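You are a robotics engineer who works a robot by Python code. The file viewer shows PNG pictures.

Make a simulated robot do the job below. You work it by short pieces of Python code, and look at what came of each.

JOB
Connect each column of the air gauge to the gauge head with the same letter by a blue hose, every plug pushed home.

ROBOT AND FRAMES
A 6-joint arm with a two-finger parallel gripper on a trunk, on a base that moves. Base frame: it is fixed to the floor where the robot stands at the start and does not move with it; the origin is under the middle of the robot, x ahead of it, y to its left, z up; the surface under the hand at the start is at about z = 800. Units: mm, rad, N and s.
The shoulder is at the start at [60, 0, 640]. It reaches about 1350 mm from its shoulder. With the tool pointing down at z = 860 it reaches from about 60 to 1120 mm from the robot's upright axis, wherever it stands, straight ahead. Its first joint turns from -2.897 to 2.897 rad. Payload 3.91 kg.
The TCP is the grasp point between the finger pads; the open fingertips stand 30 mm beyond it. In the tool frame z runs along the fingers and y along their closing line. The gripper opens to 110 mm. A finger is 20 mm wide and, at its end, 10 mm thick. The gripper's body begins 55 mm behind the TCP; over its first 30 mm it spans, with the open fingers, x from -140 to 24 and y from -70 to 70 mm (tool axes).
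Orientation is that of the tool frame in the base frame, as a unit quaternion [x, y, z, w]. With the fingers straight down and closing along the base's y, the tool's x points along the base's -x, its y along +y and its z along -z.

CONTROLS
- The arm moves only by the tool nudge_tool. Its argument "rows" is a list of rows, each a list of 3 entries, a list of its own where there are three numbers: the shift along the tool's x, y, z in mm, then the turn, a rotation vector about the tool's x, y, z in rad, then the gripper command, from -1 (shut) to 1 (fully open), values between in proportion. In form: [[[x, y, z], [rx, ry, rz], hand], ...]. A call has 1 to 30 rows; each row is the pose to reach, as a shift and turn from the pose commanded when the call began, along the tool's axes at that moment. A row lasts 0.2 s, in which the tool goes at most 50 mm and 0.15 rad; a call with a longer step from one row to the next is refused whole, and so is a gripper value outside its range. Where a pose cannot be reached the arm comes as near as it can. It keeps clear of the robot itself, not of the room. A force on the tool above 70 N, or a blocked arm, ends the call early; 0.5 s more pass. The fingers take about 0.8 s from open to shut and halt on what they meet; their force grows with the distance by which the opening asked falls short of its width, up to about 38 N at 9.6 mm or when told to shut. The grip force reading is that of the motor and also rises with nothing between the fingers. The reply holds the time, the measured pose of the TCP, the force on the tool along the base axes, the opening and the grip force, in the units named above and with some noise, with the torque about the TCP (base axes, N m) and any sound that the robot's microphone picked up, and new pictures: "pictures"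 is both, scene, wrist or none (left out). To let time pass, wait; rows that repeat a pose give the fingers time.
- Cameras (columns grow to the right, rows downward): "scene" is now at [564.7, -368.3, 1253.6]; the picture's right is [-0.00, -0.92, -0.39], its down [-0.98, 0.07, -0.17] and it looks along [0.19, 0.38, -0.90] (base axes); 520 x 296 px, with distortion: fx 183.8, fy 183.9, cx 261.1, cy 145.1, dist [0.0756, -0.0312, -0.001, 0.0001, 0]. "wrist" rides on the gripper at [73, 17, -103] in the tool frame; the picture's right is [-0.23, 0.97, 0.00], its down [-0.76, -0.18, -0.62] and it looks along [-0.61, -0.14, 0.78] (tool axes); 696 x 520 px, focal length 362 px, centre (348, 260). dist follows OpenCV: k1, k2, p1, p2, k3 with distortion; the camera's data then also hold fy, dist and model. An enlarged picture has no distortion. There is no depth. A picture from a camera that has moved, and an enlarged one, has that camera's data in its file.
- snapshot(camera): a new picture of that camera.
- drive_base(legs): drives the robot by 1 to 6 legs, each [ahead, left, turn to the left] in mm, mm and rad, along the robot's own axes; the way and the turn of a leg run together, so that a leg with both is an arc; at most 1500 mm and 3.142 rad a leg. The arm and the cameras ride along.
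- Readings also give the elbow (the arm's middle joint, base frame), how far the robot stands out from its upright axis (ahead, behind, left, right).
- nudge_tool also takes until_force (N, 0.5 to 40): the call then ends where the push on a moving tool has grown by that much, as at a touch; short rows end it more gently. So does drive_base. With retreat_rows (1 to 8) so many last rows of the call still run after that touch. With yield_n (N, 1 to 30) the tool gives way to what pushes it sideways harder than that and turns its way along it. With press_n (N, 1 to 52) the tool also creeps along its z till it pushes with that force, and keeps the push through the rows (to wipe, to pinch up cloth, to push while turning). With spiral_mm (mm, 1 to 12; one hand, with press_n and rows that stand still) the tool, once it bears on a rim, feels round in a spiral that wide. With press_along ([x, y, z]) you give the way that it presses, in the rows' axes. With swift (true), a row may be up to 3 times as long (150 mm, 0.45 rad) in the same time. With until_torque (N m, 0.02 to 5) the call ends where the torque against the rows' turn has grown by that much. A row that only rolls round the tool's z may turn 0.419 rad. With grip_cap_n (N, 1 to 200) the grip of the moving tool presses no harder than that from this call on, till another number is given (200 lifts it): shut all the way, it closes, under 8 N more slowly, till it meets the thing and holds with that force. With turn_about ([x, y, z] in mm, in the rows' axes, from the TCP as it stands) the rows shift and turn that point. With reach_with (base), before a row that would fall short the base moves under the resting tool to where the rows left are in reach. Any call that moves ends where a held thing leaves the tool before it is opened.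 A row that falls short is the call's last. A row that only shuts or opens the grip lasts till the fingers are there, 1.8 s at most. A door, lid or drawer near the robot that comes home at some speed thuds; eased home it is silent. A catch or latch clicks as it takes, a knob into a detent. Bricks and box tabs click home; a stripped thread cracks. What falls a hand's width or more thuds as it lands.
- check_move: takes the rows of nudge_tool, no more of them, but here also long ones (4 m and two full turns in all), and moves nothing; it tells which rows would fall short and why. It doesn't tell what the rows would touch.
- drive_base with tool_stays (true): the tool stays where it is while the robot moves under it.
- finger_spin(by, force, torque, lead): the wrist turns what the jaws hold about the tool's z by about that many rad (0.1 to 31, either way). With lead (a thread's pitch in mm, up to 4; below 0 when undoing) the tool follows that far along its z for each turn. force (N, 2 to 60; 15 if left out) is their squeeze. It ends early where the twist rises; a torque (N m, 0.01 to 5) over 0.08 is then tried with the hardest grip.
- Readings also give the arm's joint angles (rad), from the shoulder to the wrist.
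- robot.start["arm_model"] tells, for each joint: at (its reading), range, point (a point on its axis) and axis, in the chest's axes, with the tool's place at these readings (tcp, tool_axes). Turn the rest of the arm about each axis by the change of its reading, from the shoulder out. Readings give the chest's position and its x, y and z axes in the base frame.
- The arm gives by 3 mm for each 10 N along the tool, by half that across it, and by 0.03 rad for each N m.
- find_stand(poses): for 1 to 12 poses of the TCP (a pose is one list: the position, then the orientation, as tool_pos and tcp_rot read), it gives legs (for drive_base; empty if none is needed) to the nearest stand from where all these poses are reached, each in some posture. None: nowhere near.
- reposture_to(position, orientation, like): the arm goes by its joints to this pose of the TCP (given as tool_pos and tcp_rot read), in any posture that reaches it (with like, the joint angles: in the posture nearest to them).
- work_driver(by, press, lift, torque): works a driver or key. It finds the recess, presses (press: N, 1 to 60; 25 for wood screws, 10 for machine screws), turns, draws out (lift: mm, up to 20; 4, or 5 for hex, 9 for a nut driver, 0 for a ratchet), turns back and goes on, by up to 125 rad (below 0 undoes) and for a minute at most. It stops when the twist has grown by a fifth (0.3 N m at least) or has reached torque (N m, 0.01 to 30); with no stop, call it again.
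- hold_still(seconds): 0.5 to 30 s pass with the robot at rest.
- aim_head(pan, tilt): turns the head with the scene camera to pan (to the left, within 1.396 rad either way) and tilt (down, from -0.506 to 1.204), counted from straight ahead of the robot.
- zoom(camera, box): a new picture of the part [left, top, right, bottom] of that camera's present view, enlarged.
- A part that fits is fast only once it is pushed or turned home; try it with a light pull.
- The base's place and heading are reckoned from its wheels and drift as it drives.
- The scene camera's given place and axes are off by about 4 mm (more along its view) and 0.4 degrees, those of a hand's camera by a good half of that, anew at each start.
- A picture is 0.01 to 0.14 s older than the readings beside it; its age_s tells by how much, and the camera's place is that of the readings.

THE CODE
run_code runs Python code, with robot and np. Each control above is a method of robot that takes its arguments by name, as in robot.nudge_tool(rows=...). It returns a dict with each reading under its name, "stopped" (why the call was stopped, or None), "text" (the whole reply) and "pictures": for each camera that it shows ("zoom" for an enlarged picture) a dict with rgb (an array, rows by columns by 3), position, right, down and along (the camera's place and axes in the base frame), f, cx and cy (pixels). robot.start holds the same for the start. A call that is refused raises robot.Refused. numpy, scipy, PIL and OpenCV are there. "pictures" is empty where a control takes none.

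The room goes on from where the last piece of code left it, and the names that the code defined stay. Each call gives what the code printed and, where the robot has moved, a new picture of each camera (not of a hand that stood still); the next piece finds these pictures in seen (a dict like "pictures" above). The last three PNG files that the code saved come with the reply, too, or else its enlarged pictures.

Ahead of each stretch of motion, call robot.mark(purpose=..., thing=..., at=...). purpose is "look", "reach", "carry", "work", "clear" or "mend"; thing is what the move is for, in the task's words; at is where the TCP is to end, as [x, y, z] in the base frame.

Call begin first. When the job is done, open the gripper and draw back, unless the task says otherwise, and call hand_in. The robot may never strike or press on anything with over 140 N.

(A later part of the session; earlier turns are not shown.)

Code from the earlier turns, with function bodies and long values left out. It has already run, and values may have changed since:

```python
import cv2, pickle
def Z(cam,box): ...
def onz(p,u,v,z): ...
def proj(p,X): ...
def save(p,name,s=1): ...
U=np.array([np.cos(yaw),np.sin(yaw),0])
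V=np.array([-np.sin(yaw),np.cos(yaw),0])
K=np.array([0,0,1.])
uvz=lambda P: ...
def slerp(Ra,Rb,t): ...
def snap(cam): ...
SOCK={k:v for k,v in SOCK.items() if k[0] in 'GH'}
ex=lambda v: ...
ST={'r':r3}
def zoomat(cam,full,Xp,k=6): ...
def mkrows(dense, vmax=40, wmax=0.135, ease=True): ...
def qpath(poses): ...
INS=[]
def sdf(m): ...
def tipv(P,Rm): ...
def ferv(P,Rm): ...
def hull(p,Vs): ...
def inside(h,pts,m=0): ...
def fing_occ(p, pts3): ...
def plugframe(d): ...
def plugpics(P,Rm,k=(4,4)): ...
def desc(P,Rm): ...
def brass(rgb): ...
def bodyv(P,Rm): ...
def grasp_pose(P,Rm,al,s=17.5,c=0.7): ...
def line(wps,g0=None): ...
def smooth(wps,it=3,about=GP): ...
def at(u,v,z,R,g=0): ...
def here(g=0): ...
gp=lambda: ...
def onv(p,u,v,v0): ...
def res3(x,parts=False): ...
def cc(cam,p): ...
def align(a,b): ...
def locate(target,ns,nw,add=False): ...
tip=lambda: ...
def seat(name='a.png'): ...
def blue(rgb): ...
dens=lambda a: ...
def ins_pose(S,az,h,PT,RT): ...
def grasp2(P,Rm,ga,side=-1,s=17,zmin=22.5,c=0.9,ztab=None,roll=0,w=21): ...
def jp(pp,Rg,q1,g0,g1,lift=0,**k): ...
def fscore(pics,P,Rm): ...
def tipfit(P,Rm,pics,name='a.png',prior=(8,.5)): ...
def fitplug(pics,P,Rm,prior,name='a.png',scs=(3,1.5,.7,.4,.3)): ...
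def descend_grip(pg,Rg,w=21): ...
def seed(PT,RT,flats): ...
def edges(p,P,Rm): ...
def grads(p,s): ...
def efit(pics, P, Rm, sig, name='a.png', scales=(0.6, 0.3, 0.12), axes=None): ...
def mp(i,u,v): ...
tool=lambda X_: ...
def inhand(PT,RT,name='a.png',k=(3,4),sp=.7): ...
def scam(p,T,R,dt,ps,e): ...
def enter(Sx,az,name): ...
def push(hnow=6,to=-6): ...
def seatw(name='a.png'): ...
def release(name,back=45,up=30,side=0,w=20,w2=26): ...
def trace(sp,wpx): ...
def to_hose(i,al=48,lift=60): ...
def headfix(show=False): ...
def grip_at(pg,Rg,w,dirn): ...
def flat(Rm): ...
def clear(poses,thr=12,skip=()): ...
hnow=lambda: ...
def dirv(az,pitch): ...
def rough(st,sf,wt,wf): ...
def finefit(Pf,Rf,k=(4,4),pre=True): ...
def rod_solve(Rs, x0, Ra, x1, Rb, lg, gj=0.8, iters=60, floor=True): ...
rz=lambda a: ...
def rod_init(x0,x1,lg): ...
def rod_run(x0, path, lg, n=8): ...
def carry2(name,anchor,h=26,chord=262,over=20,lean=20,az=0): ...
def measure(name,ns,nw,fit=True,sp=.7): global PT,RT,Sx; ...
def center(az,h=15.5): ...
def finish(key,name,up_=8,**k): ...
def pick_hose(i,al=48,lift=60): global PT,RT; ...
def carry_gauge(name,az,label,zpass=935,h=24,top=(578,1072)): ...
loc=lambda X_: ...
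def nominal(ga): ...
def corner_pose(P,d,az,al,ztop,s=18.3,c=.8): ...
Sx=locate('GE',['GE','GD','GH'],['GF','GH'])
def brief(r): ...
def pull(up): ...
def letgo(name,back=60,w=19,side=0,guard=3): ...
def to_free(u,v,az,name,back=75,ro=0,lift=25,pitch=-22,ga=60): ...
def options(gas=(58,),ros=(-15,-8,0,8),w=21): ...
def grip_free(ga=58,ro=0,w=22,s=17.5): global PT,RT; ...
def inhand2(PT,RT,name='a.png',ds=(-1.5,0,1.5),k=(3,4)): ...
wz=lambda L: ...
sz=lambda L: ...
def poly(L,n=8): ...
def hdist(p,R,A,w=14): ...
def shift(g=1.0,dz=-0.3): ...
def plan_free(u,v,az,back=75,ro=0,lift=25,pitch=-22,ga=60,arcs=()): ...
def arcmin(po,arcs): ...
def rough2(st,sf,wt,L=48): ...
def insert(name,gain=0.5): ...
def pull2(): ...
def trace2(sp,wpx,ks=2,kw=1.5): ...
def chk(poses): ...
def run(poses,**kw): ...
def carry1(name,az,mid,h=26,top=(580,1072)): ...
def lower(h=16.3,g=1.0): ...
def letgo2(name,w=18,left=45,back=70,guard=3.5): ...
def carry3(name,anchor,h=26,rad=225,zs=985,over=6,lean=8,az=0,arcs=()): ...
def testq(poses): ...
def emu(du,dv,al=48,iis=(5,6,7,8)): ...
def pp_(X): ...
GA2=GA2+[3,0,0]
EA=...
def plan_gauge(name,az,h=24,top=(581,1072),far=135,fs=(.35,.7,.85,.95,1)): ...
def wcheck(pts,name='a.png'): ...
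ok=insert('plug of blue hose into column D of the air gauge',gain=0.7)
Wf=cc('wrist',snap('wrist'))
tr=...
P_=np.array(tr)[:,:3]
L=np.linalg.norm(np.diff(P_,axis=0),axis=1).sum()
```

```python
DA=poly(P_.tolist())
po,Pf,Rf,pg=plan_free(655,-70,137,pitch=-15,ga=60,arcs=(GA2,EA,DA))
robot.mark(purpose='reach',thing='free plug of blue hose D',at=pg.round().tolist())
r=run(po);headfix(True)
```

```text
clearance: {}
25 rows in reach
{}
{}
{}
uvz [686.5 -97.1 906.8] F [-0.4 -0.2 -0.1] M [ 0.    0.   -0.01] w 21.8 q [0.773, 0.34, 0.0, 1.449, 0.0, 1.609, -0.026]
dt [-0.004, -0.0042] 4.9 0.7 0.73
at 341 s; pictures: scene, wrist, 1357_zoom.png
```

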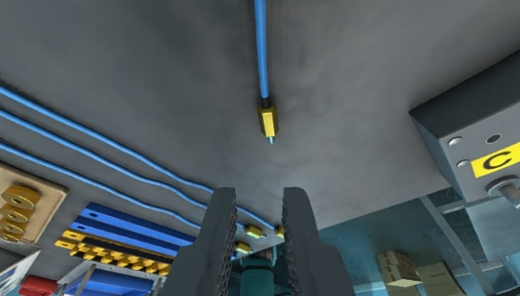

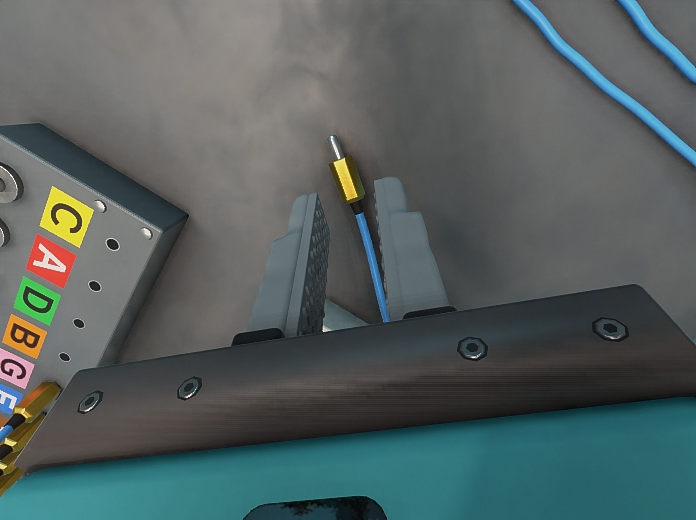

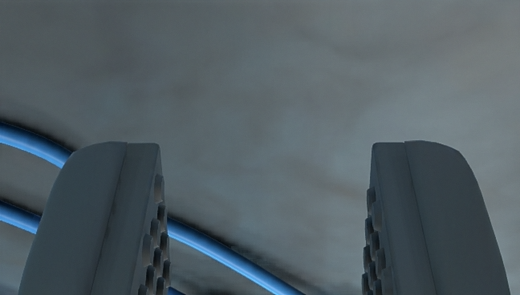

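```python
Pf,Rf=finefit(*rough((271.5,144),(265,98),(332,135),(359,213)))
options(gas=(58,62,66),ros=(-6,0,6))
```

```text
rough [657. -81. 806.] [ 695. -109.  812.] [0. 0.] 47.5
plug front [668.08 -89.98 806.12] az 145.3 pitch -7.1 roll 1.8
[2.8  3.37] tip [656.7 -82.1 804.4]
58 -6 28.6 hex roll -8 clearance: {'rear-panel': (16.4, 0), 'head-table': (24.5, 0), 'head-gbase': (-11.4, 0), 'head-panel': (1.3, 0), 'fing-table': (0.7, 0)}
58 0 26.6 hex roll -2 clearance: {'rear-panel': (7.5, 0), 'head-gbase': (-9.0, 0), 'head-panel': (2.9, 0), 'fing-table': (1.0, 0)}
58 6 28.6 hex roll 4 clearance: {'rear-panel': (6.9, 0), 'head-table': (24.5, 0), 'head-gbase': (-3.9, 0), 'head-panel': (6.0, 0), 'fing-table': (0.7, 0)}
62 -6 28.0 hex roll -8 clearance: {'head-gbase': (-4.9, 0), 'head-panel': (8.3, 0), 'fing-table': (0.7, 0)}
62 0 26.0 hex roll -2 clearance: {'head-gbase': (-2.5, 0), 'head-panel': (8.0, 0), 'fing-table': (1.0, 0)}
62 6 28.0 hex roll 4 clearance: {'rear-panel': (22.2, 0), 'head-gbase': (2.4, 0), 'head-panel': (12.2, 0), 'fing-table': (0.7, 0)}
66 -6 27.4 hex roll -8 clearance: {'head-gbase': (1.4, 0), 'head-panel': (16.1, 0), 'fing-table': (0.8, 0)}
66 0 25.4 hex roll -2 clearance: {'head-gbase': (3.8, 0), 'head-panel': (15.6, 0), 'fing-table': (1.0, 0)}
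66 6 27.4 hex roll 4 clearance: {'head-gbase': (8.8, 0), 'head-panel': (18.6, 0), 'fing-table': (0.8, 0)}
at 341 s; pictures: a.png
```

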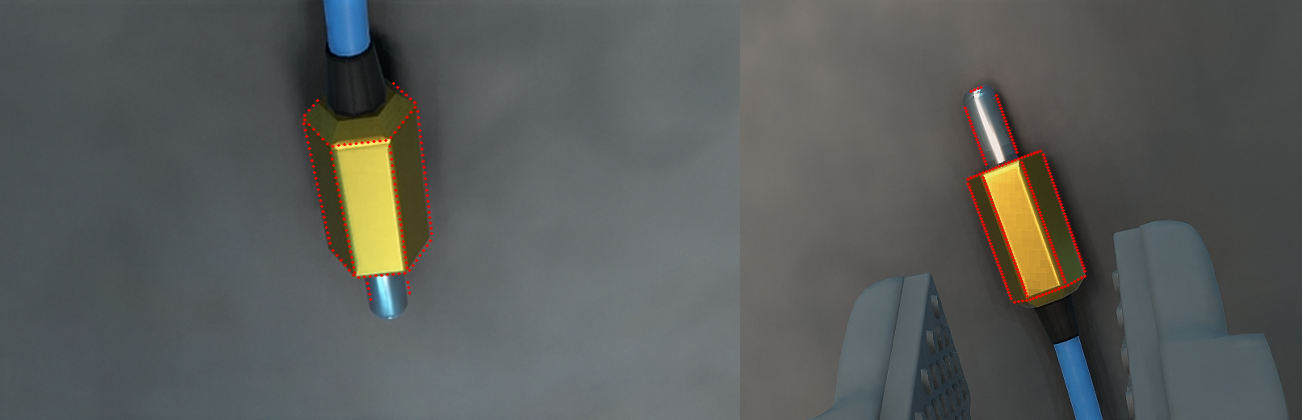

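```python
Pf0,Rf0=Pf.copy(),Rf.copy()
def opt2(name,gas,ros,yaws,w=21):
  for yaw in yaws:
    A=Pf0-15*Rf0[:,2];Rf=ex(K*np.radians(yaw))@Rf0;Pf=A+15*Rf[:,2]
    for ga in gas:
      for ro in ros:
        pg,Rg,zc=grasp2(Pf,Rf,ga,roll=ro,s=17.5);print('yaw',yaw,'ga',ga,'ro',ro,'zc',round(zc,1),end=' ');clear([(pg,Rg,w)],25)
      if yaw==yaws[0]:
        PT_,RT_=seed(Rg.T@(Pf-pg),Rg.T@Rf,False);p,R=ins_pose(SOCK[name],0,0,PT_,RT_);print('    at the head:',end=' ');clear([(p,R,13),(p,R,18)],22)
opt2('HD',(68,70,72),(0,4),(0,8,-8))
```

```text
yaw 0 ga 68 ro 0 zc 25.1 clearance: {'head-gbase': (6.8, 0), 'head-panel': (19.9, 0), 'fing-table': (1.0, 0)}
yaw 0 ga 68 ro 4 zc 26.4 clearance: {'head-gbase': (10.3, 0), 'head-panel': (22.2, 0), 'fing-table': (0.8, 0)}
    at the head: clearance: {'body-pins': (13.8, 0), 'fing-hblock': (6.9, 1), 'fing-pins': (9.5, 1)}
yaw 0 ga 70 ro 0 zc 24.8 clearance: {'head-gbase': (9.9, 0), 'head-panel': (24.3, 0), 'fing-table': (1.0, 0)}
yaw 0 ga 70 ro 4 zc 26.1 clearance: {'head-gbase': (13.3, 0), 'fing-table': (0.8, 0)}
    at the head: clearance: {'body-pins': (12.3, 0), 'wcam-table': (21.5, 0), 'fing-hblock': (6.8, 1), 'fing-pins': (7.9, 0)}
yaw 0 ga 72 ro 0 zc 24.5 clearance: {'head-gbase': (12.9, 0), 'fing-table': (1.0, 0)}
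yaw 0 ga 72 ro 4 zc 25.8 clearance: {'head-gbase': (16.3, 0), 'fing-table': (0.9, 0)}
    at the head: clearance: {'body-hblock': (20.1, 0), 'body-pins': (11.4, 1), 'wcam-table': (18.2, 1), 'fing-hblock': (6.7, 1), 'fing-pins': (6.0, 0)}
yaw 8 ga 68 ro 0 zc 25.1 clearance: {'head-gbase': (6.8, 0), 'head-panel': (21.0, 0), 'fing-table': (1.0, 0)}
yaw 8 ga 68 ro 4 zc 26.4 clearance: {'head-gbase': (10.8, 0), 'head-panel': (22.3, 0), 'fing-table': (0.8, 0)}
yaw 8 ga 70 ro 0 zc 24.8 clearance: {'head-gbase': (9.9, 0), 'fing-table': (1.0, 0)}
yaw 8 ga 70 ro 4 zc 26.1 clearance: {'head-gbase': (13.9, 0), 'fing-table': (0.8, 0)}
yaw 8 ga 72 ro 0 zc 24.5 clearance: {'head-gbase': (12.9, 0), 'fing-table': (1.0, 0)}
yaw 8 ga 72 ro 4 zc 25.8 clearance: {'head-gbase': (16.9, 0), 'fing-table': (0.9, 0)}
yaw -8 ga 68 ro 0 zc 25.1 clearance: {'head-gbase': (6.8, 0), 'head-panel': (23.7, 0), 'fing-table': (1.0, 0)}
yaw -8 ga 68 ro 4 zc 26.4 clearance: {'head-gbase': (9.2, 0), 'head-panel': (18.3, 0), 'fing-table': (0.8, 0)}
yaw -8 ga 70 ro 0 zc 24.8 clearance: {'head-gbase': (9.9, 0), 'fing-table': (1.0, 0)}
yaw -8 ga 70 ro 4 zc 26.1 clearance: {'head-gbase': (12.3, 0), 'head-panel': (21.8, 0), 'fing-table': (0.8, 0)}
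yaw -8 ga 72 ro 0 zc 24.5 clearance: {'head-gbase': (12.9, 0), 'fing-table': (1.0, 0)}
yaw -8 ga 72 ro 4 zc 25.8 clearance: {'head-gbase': (15.5, 0), 'fing-table': (0.9, 0)}
at 341 s; pictures: none, as the robot has not moved
```

```python
Pf,Rf=Pf0.copy(),Rf0.copy()
robot.mark(purpose='reach',thing='free plug of blue hose D',at=grasp2(Pf,Rf,70,roll=1.5,s=17.5)[0].round().tolist())
grip_free(70,1.5,w=22)
```

```text
clearance: {'fing-table': (0.9, 8)}
11 rows in reach
uvz [ 686.9 -103.7  835.1] F [0.2 0.2 0.6] M [-0.01  0.03 -0.02] w 13.6 q [0.763, 0.36, 0.0, 1.555, -0.061, 1.443, -0.141]
   >> mean force: [-0.7, 0.28, 0.58]
in hand [16.42 -0.12 32.4 ] gamma -72.1 side -0.7 roll 3.2 [3.   3.31]
at 343 s; pictures: scene, wrist, a.png
```

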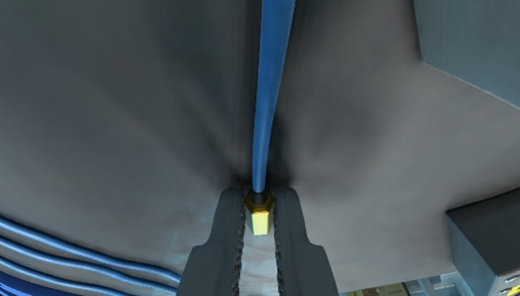

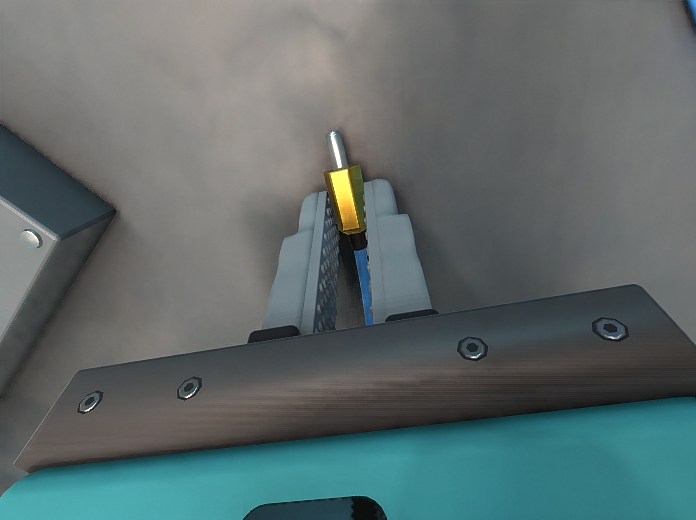

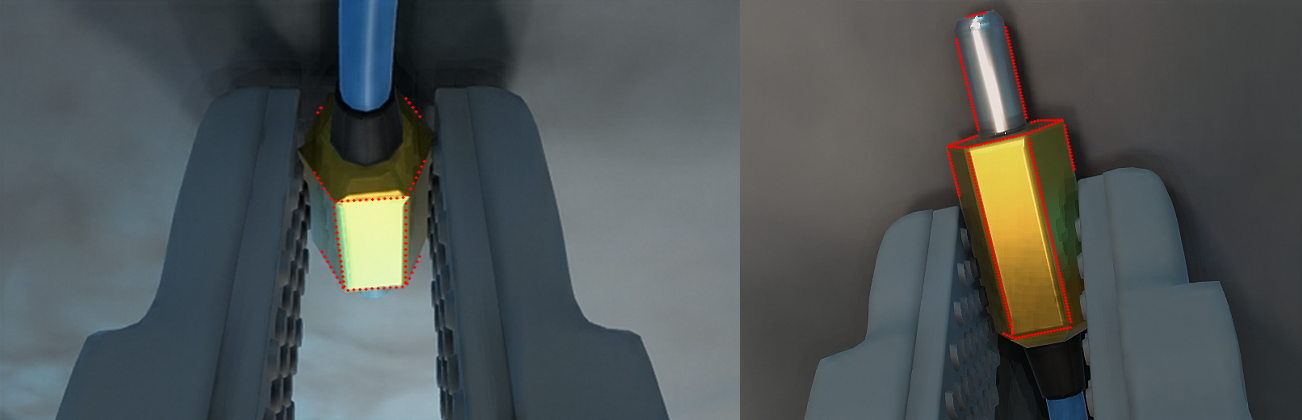

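```python
po,ph,Rh=carry3('HD','GD',over=22,zs=965,rad=232,lean=12,arcs=(GA2,EA))
Q=qpath(po);print(Q.min(0).round(2),Q.max(0).round(2))
```

```text
clearance: {'body-pins': (12.5, 26), 'fing-hblock': (6.6, 26), 'fing-pins': (5.6, 26)}
27 rows in reach
{'fing': (41, 23, [596.0, -329.0, 910.0])}
{}
chords [206, 202, 202, 204, 207, 210, 214, 218, 222, 226, 230, 235, 239, 244, 248, 252, 254, 253, 253, 252, 250, 234, 217, 199, 182, 173, 170]
[[666, -91, 820], [663, -91, 847], [658, -93, 871], [651, -96, 890], [643, -100, 902], [636, -104, 910], [629, -108, 916], [622, -113, 923], [615, -119, 928], [607, -125, 933], [600, -133, 937], [592, -141, 940], [583, -149, 943], [574, -160, 946], [564, -174, 949], [552, -195, 952], [541, -218, 953], [532, -243, 952], [526, -268, 950], [523, -293, 945], [522, -316, 939], [534, -321, 925], [548, -301, 916], [562, -285, 902], [576, -274, 884], [583, -269, 870], [585, -269, 862]]
[ 0.76  0.05  0.    1.5  -0.06  0.98 -2.02] [ 1.38  0.36  0.    1.87  1.43  1.51 -0.15]
at 343 s; pictures: scene, wrist
```

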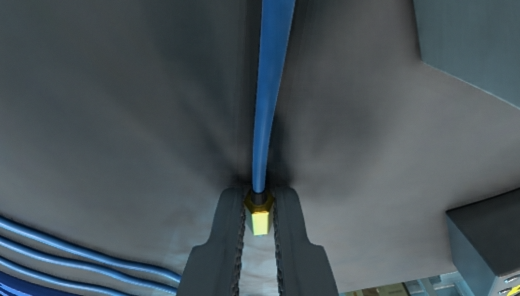

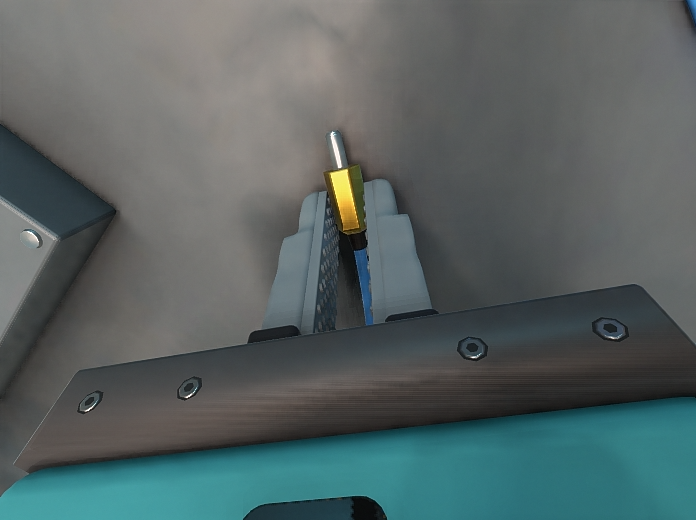

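```python
robot.mark(purpose='carry',thing='plug of blue hose D to gauge head D',at=(ph-K*26).round().tolist())
r=run(po)
e=measure('HD',['HB','HA','HC','HD'],['HB','HA','HC'],sp=1.2)
```

```text
uvz [ 557.8 -267.2  887.3] F [-0.5  0.8 -1.1] M [0.02 0.01 0.01] w 13.6 q [1.281, 0.302, 0.0, 1.805, 1.435, 1.175, -2.023]
socket offset [-1.16  0.32  0.07] [-0.9  0.1 -3.4] res mm [-0.01  0.1   0.43 -0.08  0.01  0.01 -0.26  0.04]
in hand [16.56 -0.08 32.45] gamma -72.3 side -0.3 roll 6.5 [2.31 4.2 ]
tip-socket [-0.3   1.43 11.67] axis [-0.004, 0.009, -1.0]
at 349 s; pictures: scene, wrist, b.png, a.png
```

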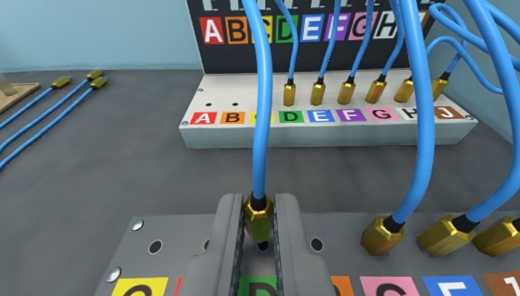

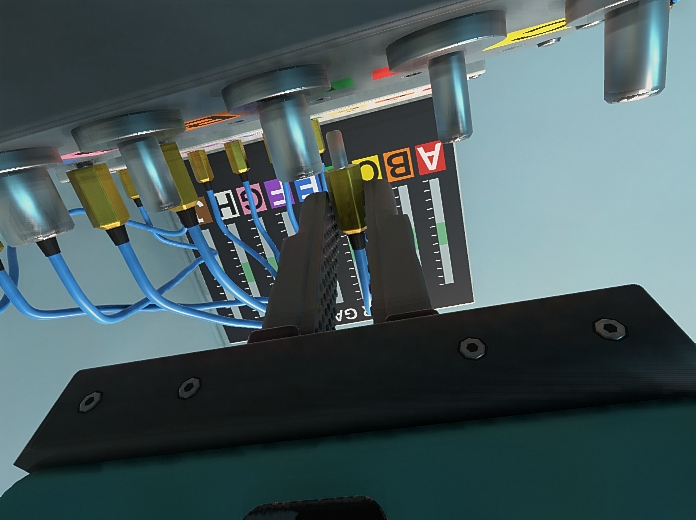

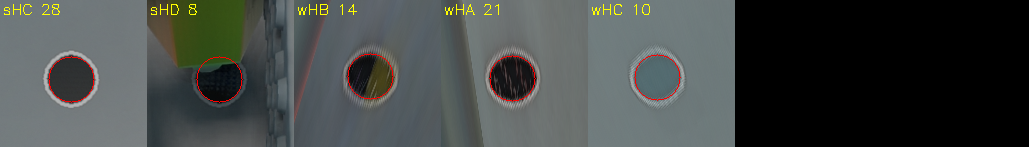

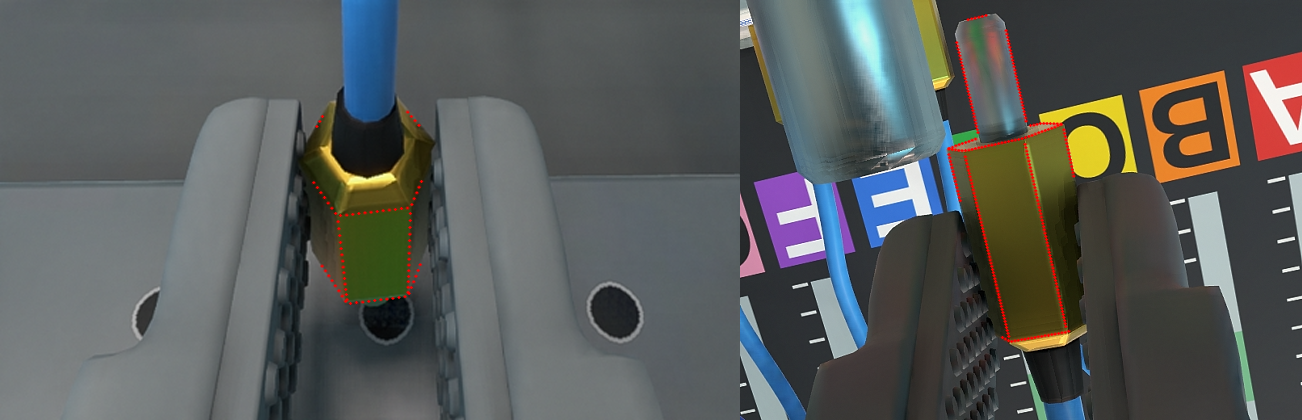

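```python
z=Z('wrist',[20,110,220,260]);save(z,'a.png',1.5)
c=cc('wrist',z);im=np.ascontiguousarray(z['rgb'].copy());dS=Sx-SOCK['HD']
for n in ('HE','HG','HJ'):
    for hh in (0,26):
        for a in np.radians(np.arange(0,360,12)):
            u,v=proj(c,SOCK[n]+dS+K*hh+7*(np.cos(a)*U+np.sin(a)*V));cv2.circle(im,(int(round(u)),int(round(v))),1,(255,0,0),-1)
save(im,'b.png',1.5)
save(Z('scene',[340,180,520,282]),'c.png',2)
```

```text
at 349 s; pictures: a.png, b.png, c.png
```

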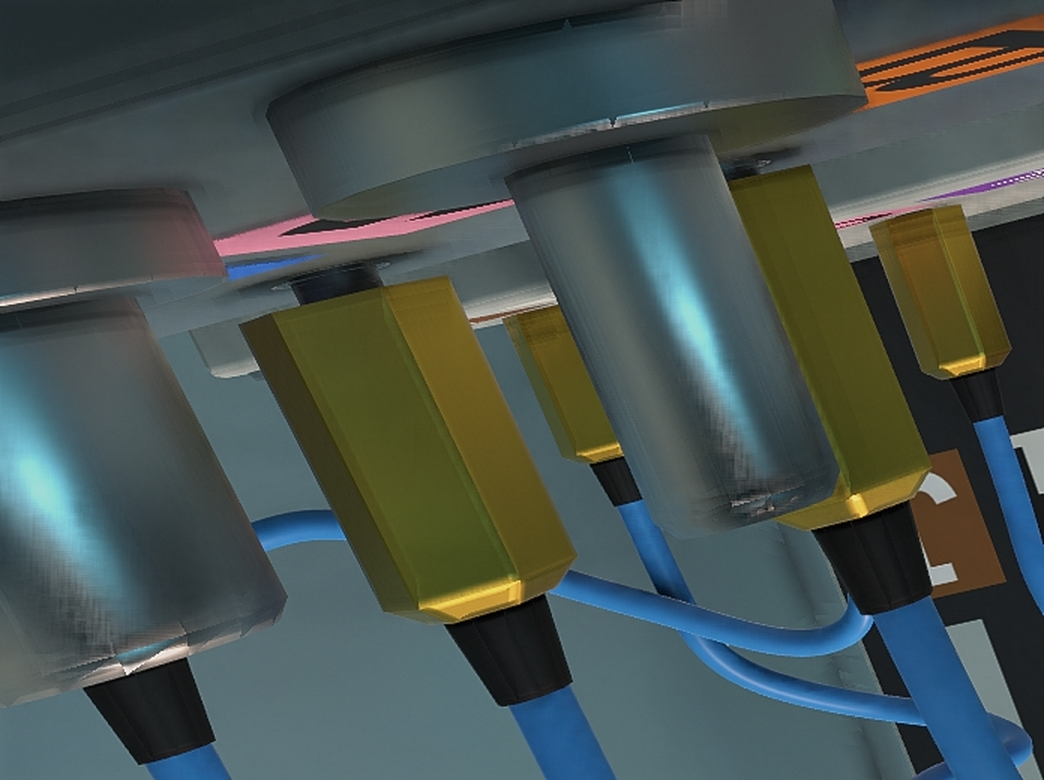

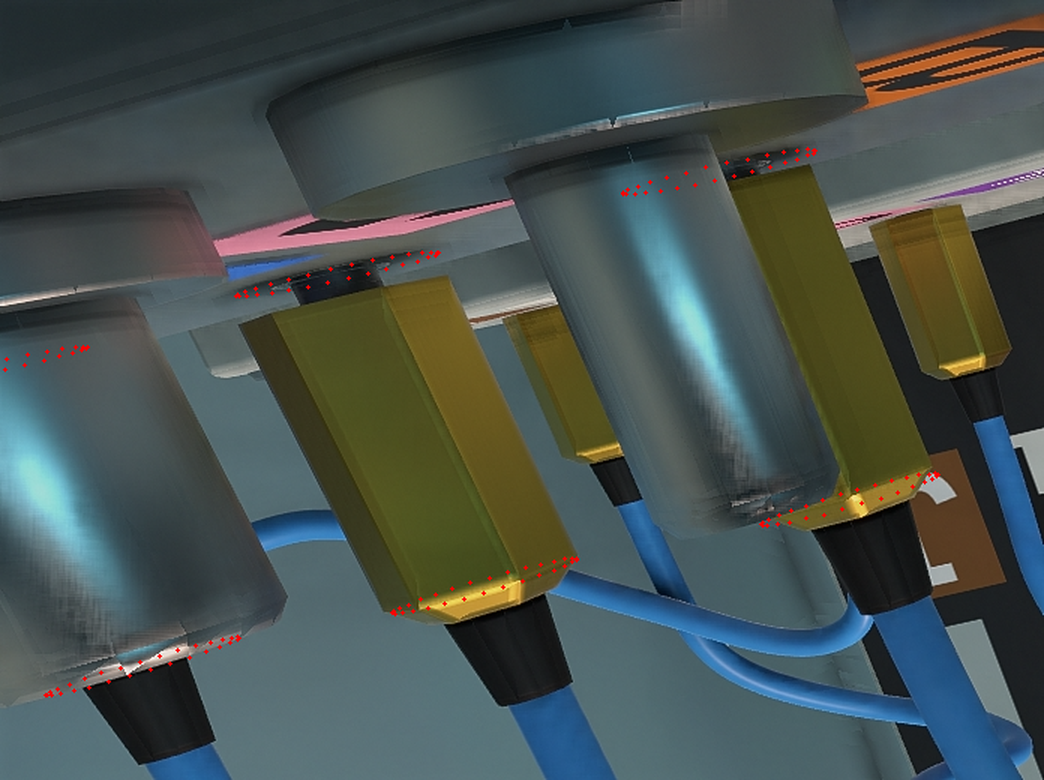

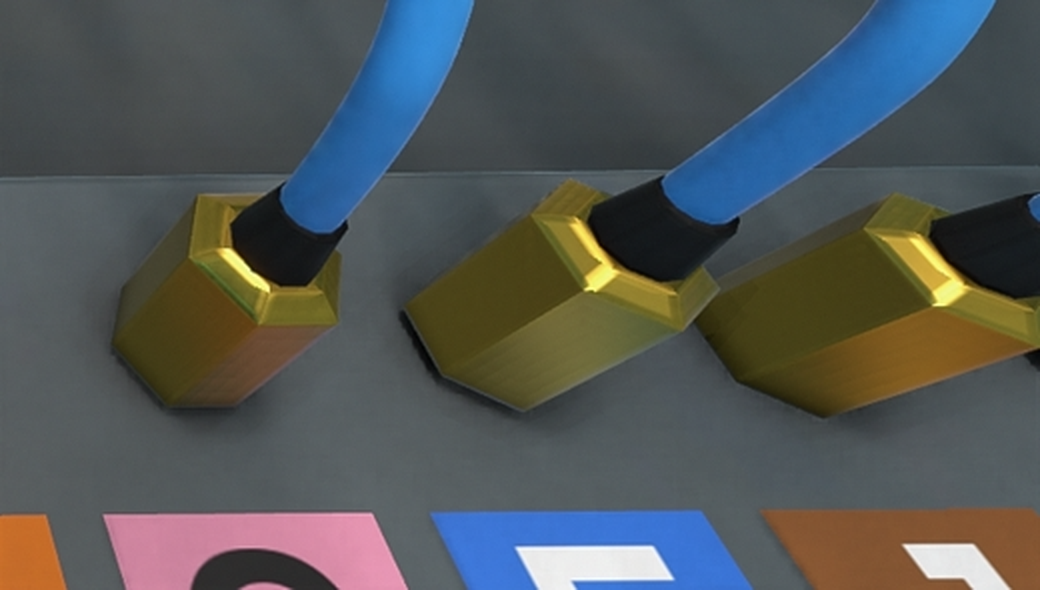

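```python
robot.mark(purpose='carry',thing='plug of blue hose D to gauge head D',at=(ph-K*26).round().tolist())
r=lower(16.8,.8)
e=measure('HD',['HB','HA','HC'],['HB','HA','HC'],fit=False);seatw()
```

```text
uvz [ 558.5 -269.1  877.6] F [-0.7  0.3 -1.4] M [-0.01  0.06  0.01] w 13.6 q [1.281, 0.311, 0.0, 1.81, 1.44, 1.175, -2.039]
socket offset [-0.07  0.11  0.19] [-0.3  0.   1.1] res mm [-0.    0.02  0.   -0.02]
tip-socket [-0.68 -0.16  1.87] axis [-0.003, 0.008, -1.0]
at 350 s; pictures: scene, wrist, b.png, a.png
```

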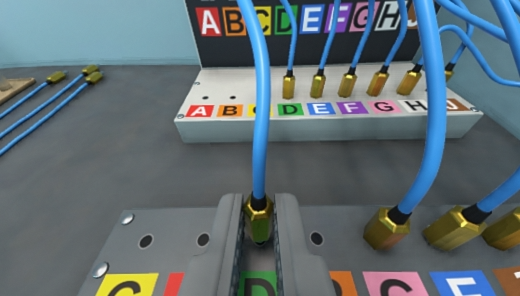

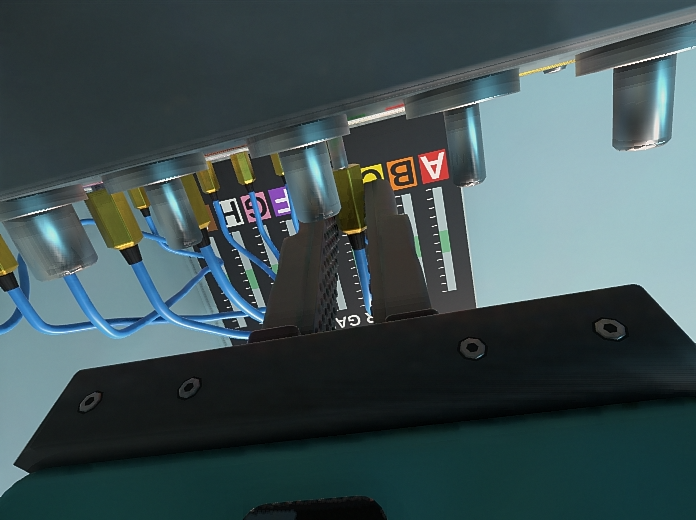

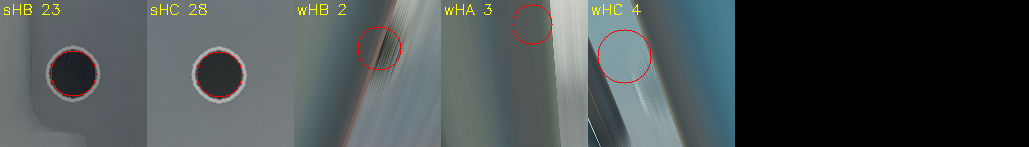

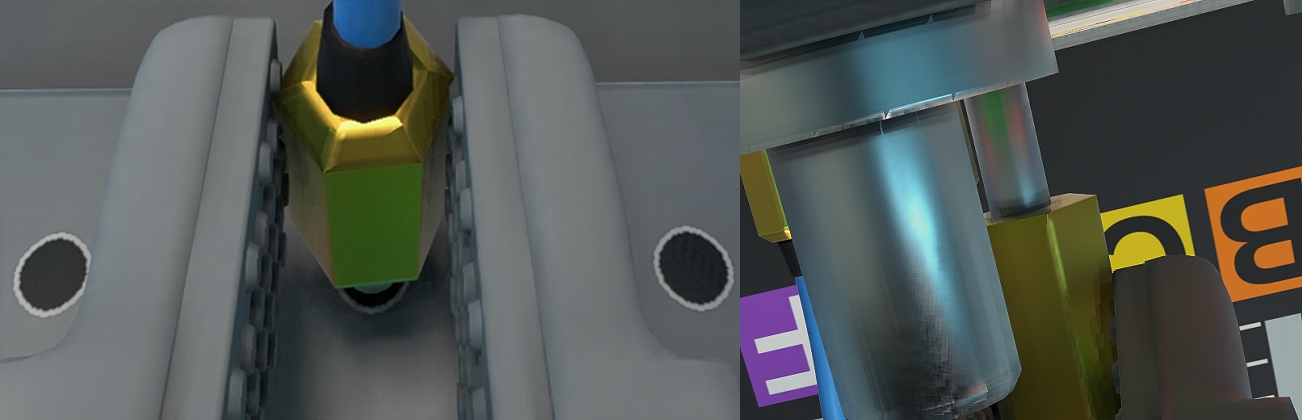

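```python
def pull3(k,f=3.5):
    F=ST['r']['wrist_force'][2];return pull(float(np.clip((F+f)/k,2,11)))
ok=insert('plug of blue hose D into gauge head D',gain=0.6);print(ok)
if ok: r,m=pull3(3.1)
```

```text
uvz [ 559.5 -269.9  869.8] F [0.1 0.2 3.8] M [-0.06 -0.1   0.  ] w 13.6 q [1.281, 0.318, 0.0, 1.819, 1.45, 1.173, -2.058]
h 8.2
uvz [ 559.9 -268.5  860.8] F [-1.   1.  11.5] M [ 0.04 -0.33  0.01] w 13.5 q [1.281, 0.326, 0.0, 1.826, 1.461, 1.173, -2.077]
   >> heard: snap
moved [ 0.41  1.37 -9.  ]
h -0.7
True
uvz [ 560.  -268.4  860.9] F [ 0.5 -2.5  1.2] M [-0.07 -0.16 -0.05] w 13.5 q [1.281, 0.325, 0.0, 1.827, 1.459, 1.169, -2.075]
rose 0.1
at 353 s; pictures: scene, wrist, a.png
```

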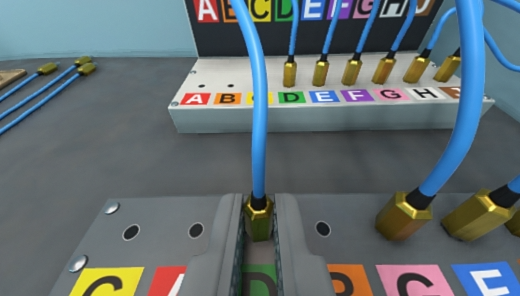

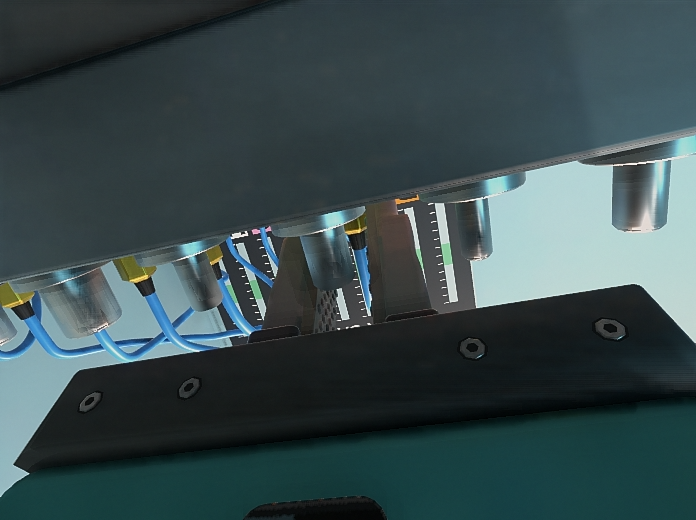

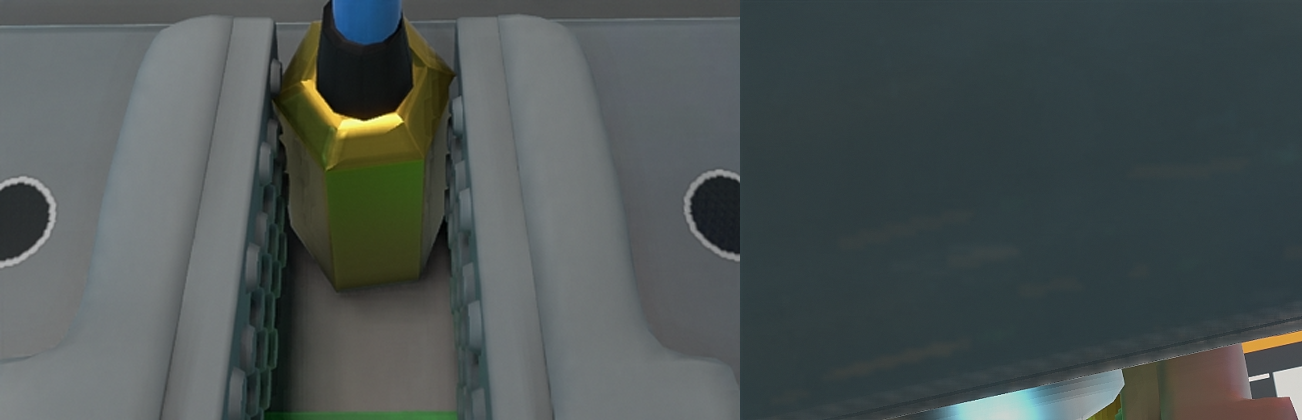

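```python
r,m=pull(2.0)
INS.append('HD');dS=Sx-SOCK['HD']
g=np.radians(60);d=np.array([np.sin(g),0,np.cos(g)]);PTp=np.array([0,0,23.])+17.5*d;RTp=seed(PTp,np.array([[0,0,d[0]],[0,0,0],[0,0,d[2]]]),True)[1]
pG,RG=ins_pose(SOCK['HG']+dS,0,2,PTp,RTp);zG=RG[:,2]
T_=ST['T']-K*.8;R_=ST['R'].copy();w=18.5
po=[(T_,R_,w),(T_,R_,w)]+mkrows(smooth([(T_,R_,w),(T_-16*R_[:,2]+2*K,R_,w),(T_-30*R_[:,2]+9*K-8*V,slerp(R_,RG,.25),w),((T_+pG)/2-36*zG+4*K,slerp(R_,RG,.7),w),(pG-30*zG+4*V,RG,20),(pG-24*zG,RG,20)]),vmax=12)
clear(po,8);chk(po);arcmin(po,(GA2,))
```

```text
uvz [ 560.3 -268.6  861.2] F [ 0.3 -0.4 -5.7] M [-0.07  0.14  0.01] w 13.5 q [1.281, 0.323, 0.0, 1.824, 1.447, 1.166, -2.065]
rose 0.3
clearance: {'fing-hblock': (5.5, 1), 'fing-pins': (4.9, 0), 'fing-plugHD': (1.7, 1)}
12 rows in reach
{'fing': (15, 11, [587.0, -336.0, 870.0])}
at 354 s; pictures: scene, wrist
```

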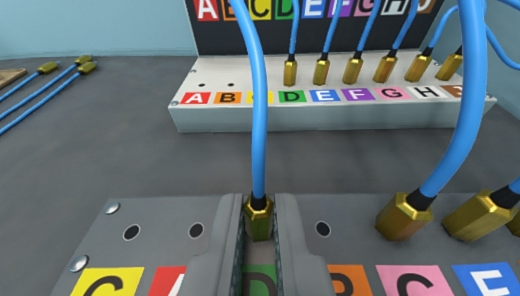

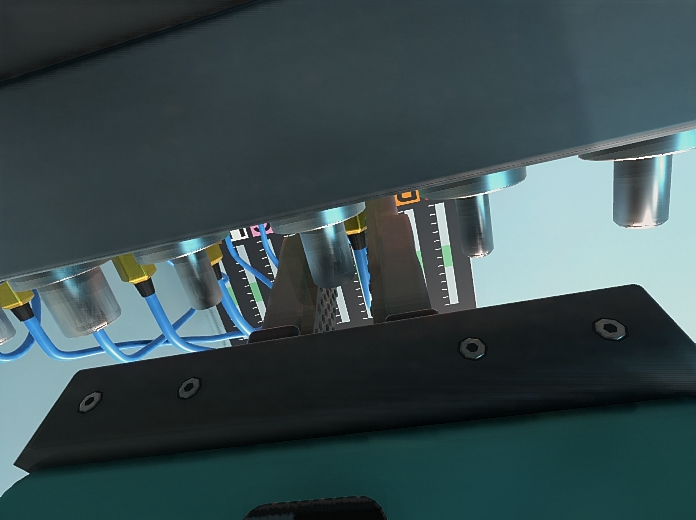

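```python
po[0]=(ST['T']-K*1.5,R_,w);po[1]=po[0]
robot.mark(purpose='mend',thing='plug standing proud in gauge head G',at=pG.round().tolist())
r=run(po);headfix(True)
S_=locate('HG',['HB','HA','HC'],['HB','HA','HC'])
def rings(names,dS,cam='wrist',k=5,name='a.png'):
    full=snap(cam);ims=[]
    for n in names:
        z=zoomat(cam,full,SOCK[n]+dS+K*13,k)
        if z is None: continue
        c=cc(cam,z);im=np.ascontiguousarray(z['rgb'].copy())
        for hh,rr in ((0,7.3),(24,7.3),(34,2.9)):
            for a in np.radians(np.arange(0,360,12)):
                u,v=proj(c,SOCK[n]+dS+K*hh+rr*(np.cos(a)*U+np.sin(a)*V));cv2.circle(im,(int(round(u)),int(round(v))),1,(255,0,0),-1)
        H_,W_=im.shape[:2];im=im[:,W_//2-H_*2//5:W_//2+H_*2//5];im=cv2.resize(im,(384,480),interpolation=cv2.INTER_CUBIC);cv2.putText(im,n,(4,22),0,.8,(255,255,0),2);ims.append(im)
    save(np.hstack(ims),name)
rings(['HF','HJ','HE','HD'],S_-SOCK['HG'],k=4)
```

```text
uvz [ 544.1 -336.5  879.9] F [ 0.5 -0.3 -0.3] M [-0.01  0.03 -0.02] w 19.5 q [1.304, 0.384, 0.0, 1.618, 1.171, 1.147, -1.845]
dt [0.0116, -0.0016] 2.7 0.6 0.71
socket offset [ 0.94  0.54 -1.41] [-0.3  0.   2.5] res mm [-0.22 -0.    0.06  0.13  0.46 -0.07 -0.72  0.05]
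at 357 s; pictures: scene, wrist, b.png, a.png
```

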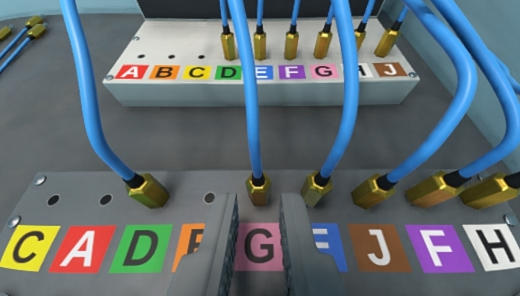

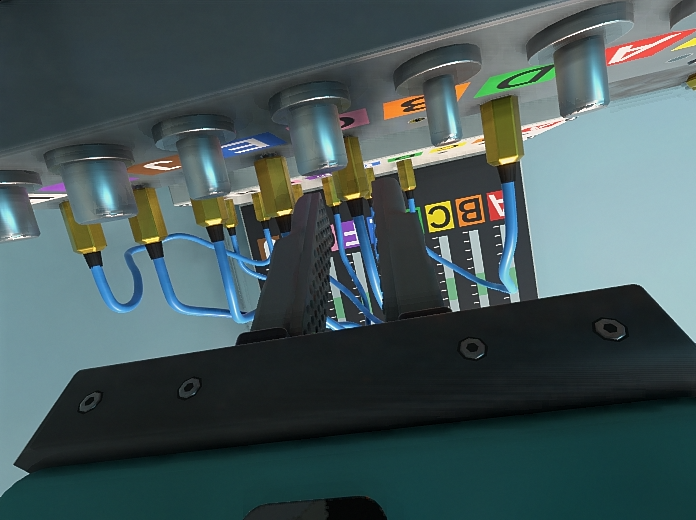

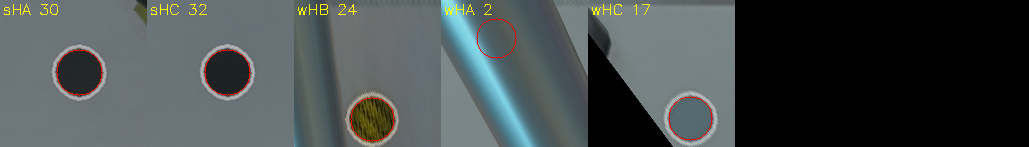

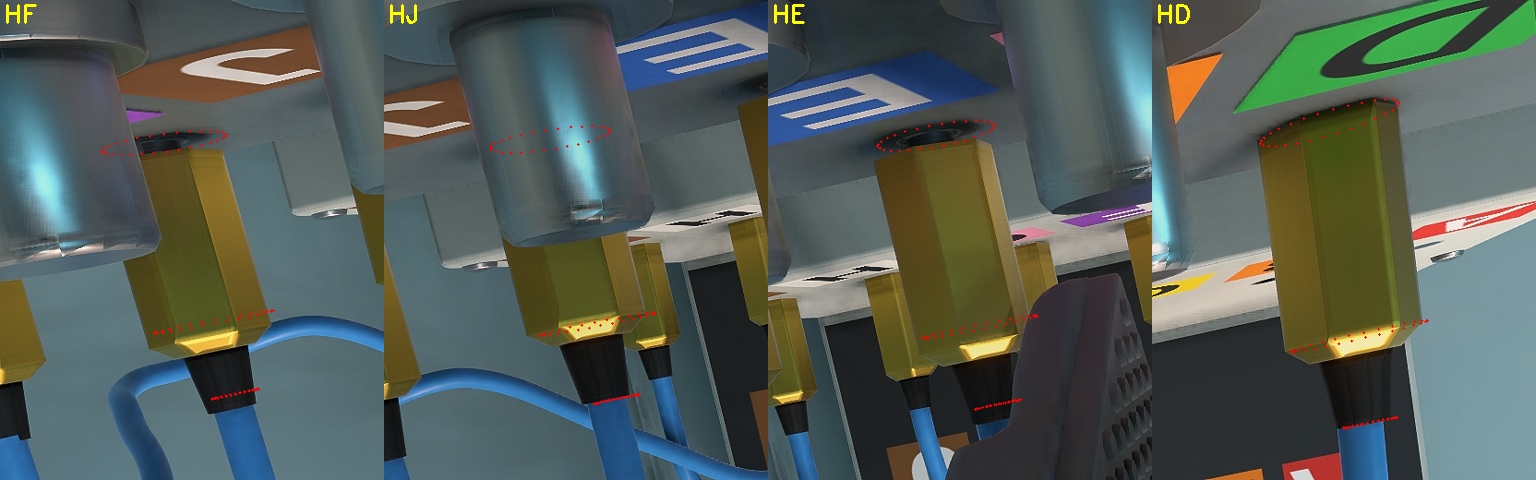

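```python
rings(['HH','HG'],S_-SOCK['HG'],k=4,name='c.png')
def repress(n,S,w=20):
    global Sx
    Sx=S;pG,RG=ins_pose(S,0,2,PTp,RTp);z=RG[:,2]
    robot.mark(purpose='mend',thing='plug standing proud in gauge head '+n[1],at=(pG-2*K).round().tolist())
    r=run([(pG-18*z,RG,w),(pG-10*z,RG,w),(pG-3*z,RG,w),(pG,RG,w),(pG,RG,w),(pG,RG,0)])
    if r['stopped'] or not 11<r['grip_width']<14.6: return None
    T_=ST['T'].copy();R_=ST['R'].copy();F=np.array(r['wrist_force'])*[1,1,0];o=np.clip(F*.2,-1.5,1.5)
    r=run([(T_+o-K*dz,R_,0) for dz in (1.5,3,4.5,6,7.5,9)],until_force=20);print('sank',round((T_-ST['T'])[2],2));return r
r=repress('HG',SOCK['HG']+(S_-SOCK['HG'])*[.5,.5,.3]);seatw()
```

```text
uvz [ 564.3 -336.2  866.1] F [ 0.5 -2.9  1.1] M [-0.09 -0.03 -0.01] w 13.5 q [1.278, 0.398, 0.0, 1.621, 1.187, 1.114, -1.862]
   >> mean force: [0.13, -0.85, 0.06]
uvz [ 564.6 -336.6  866.1] F [1.2 1.  4.1] M [ 0.04 -0.21  0.02] w 13.4 q [1.279, 0.403, 0.0, 1.621, 1.199, 1.122, -1.869]
   >> stopped in row 6: the force on the tool changed by as much as was asked; the commanded pose now lies on the row's line, as far along as the tool got
sank 0.0
at 360 s; pictures: scene, wrist, c.png, a.png
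```

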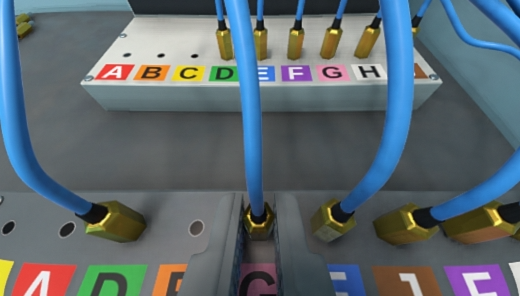

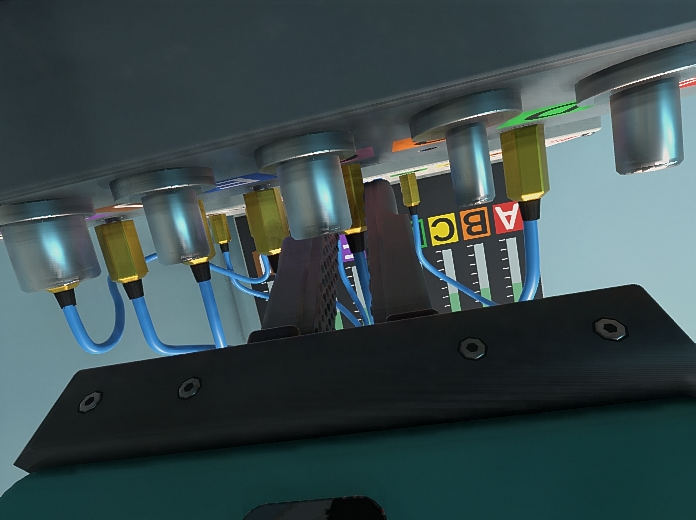

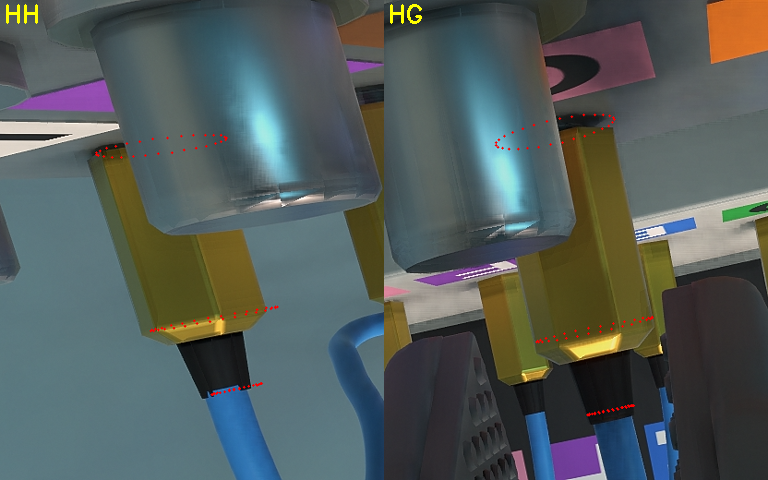

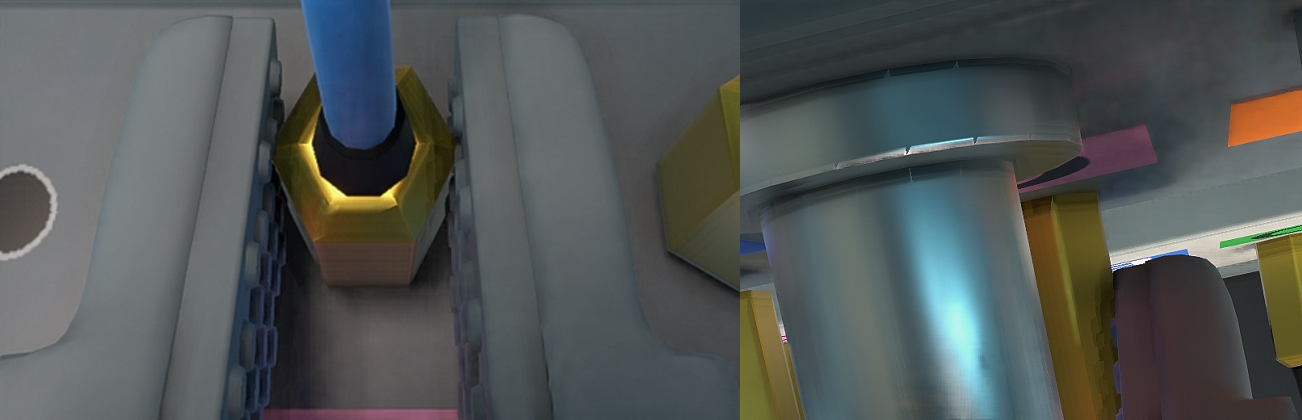

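```python
z1=Z('wrist',[310,130,426,217]);z2=Z('wrist',[210,160,326,247]);save(np.hstack([np.clip(z['rgb']*1.7,0,255).astype(np.uint8) for z in (z1,z2)]),'a.png')
S_=locate('HG',['HB','HA','HC'],['HB']);rings(['HF','HE','HG','HD'],S_-SOCK['HG'],k=4,name='c.png')
```

```text
socket offset [ 0.04 -0.08  0.14] [ 0.4 -0.1  0.2] res mm [-0.08 -0.01 -0.07 -0.    0.03  0.   -0.18 -0.02]
at 360 s; pictures: a.png, b.png, c.png
```

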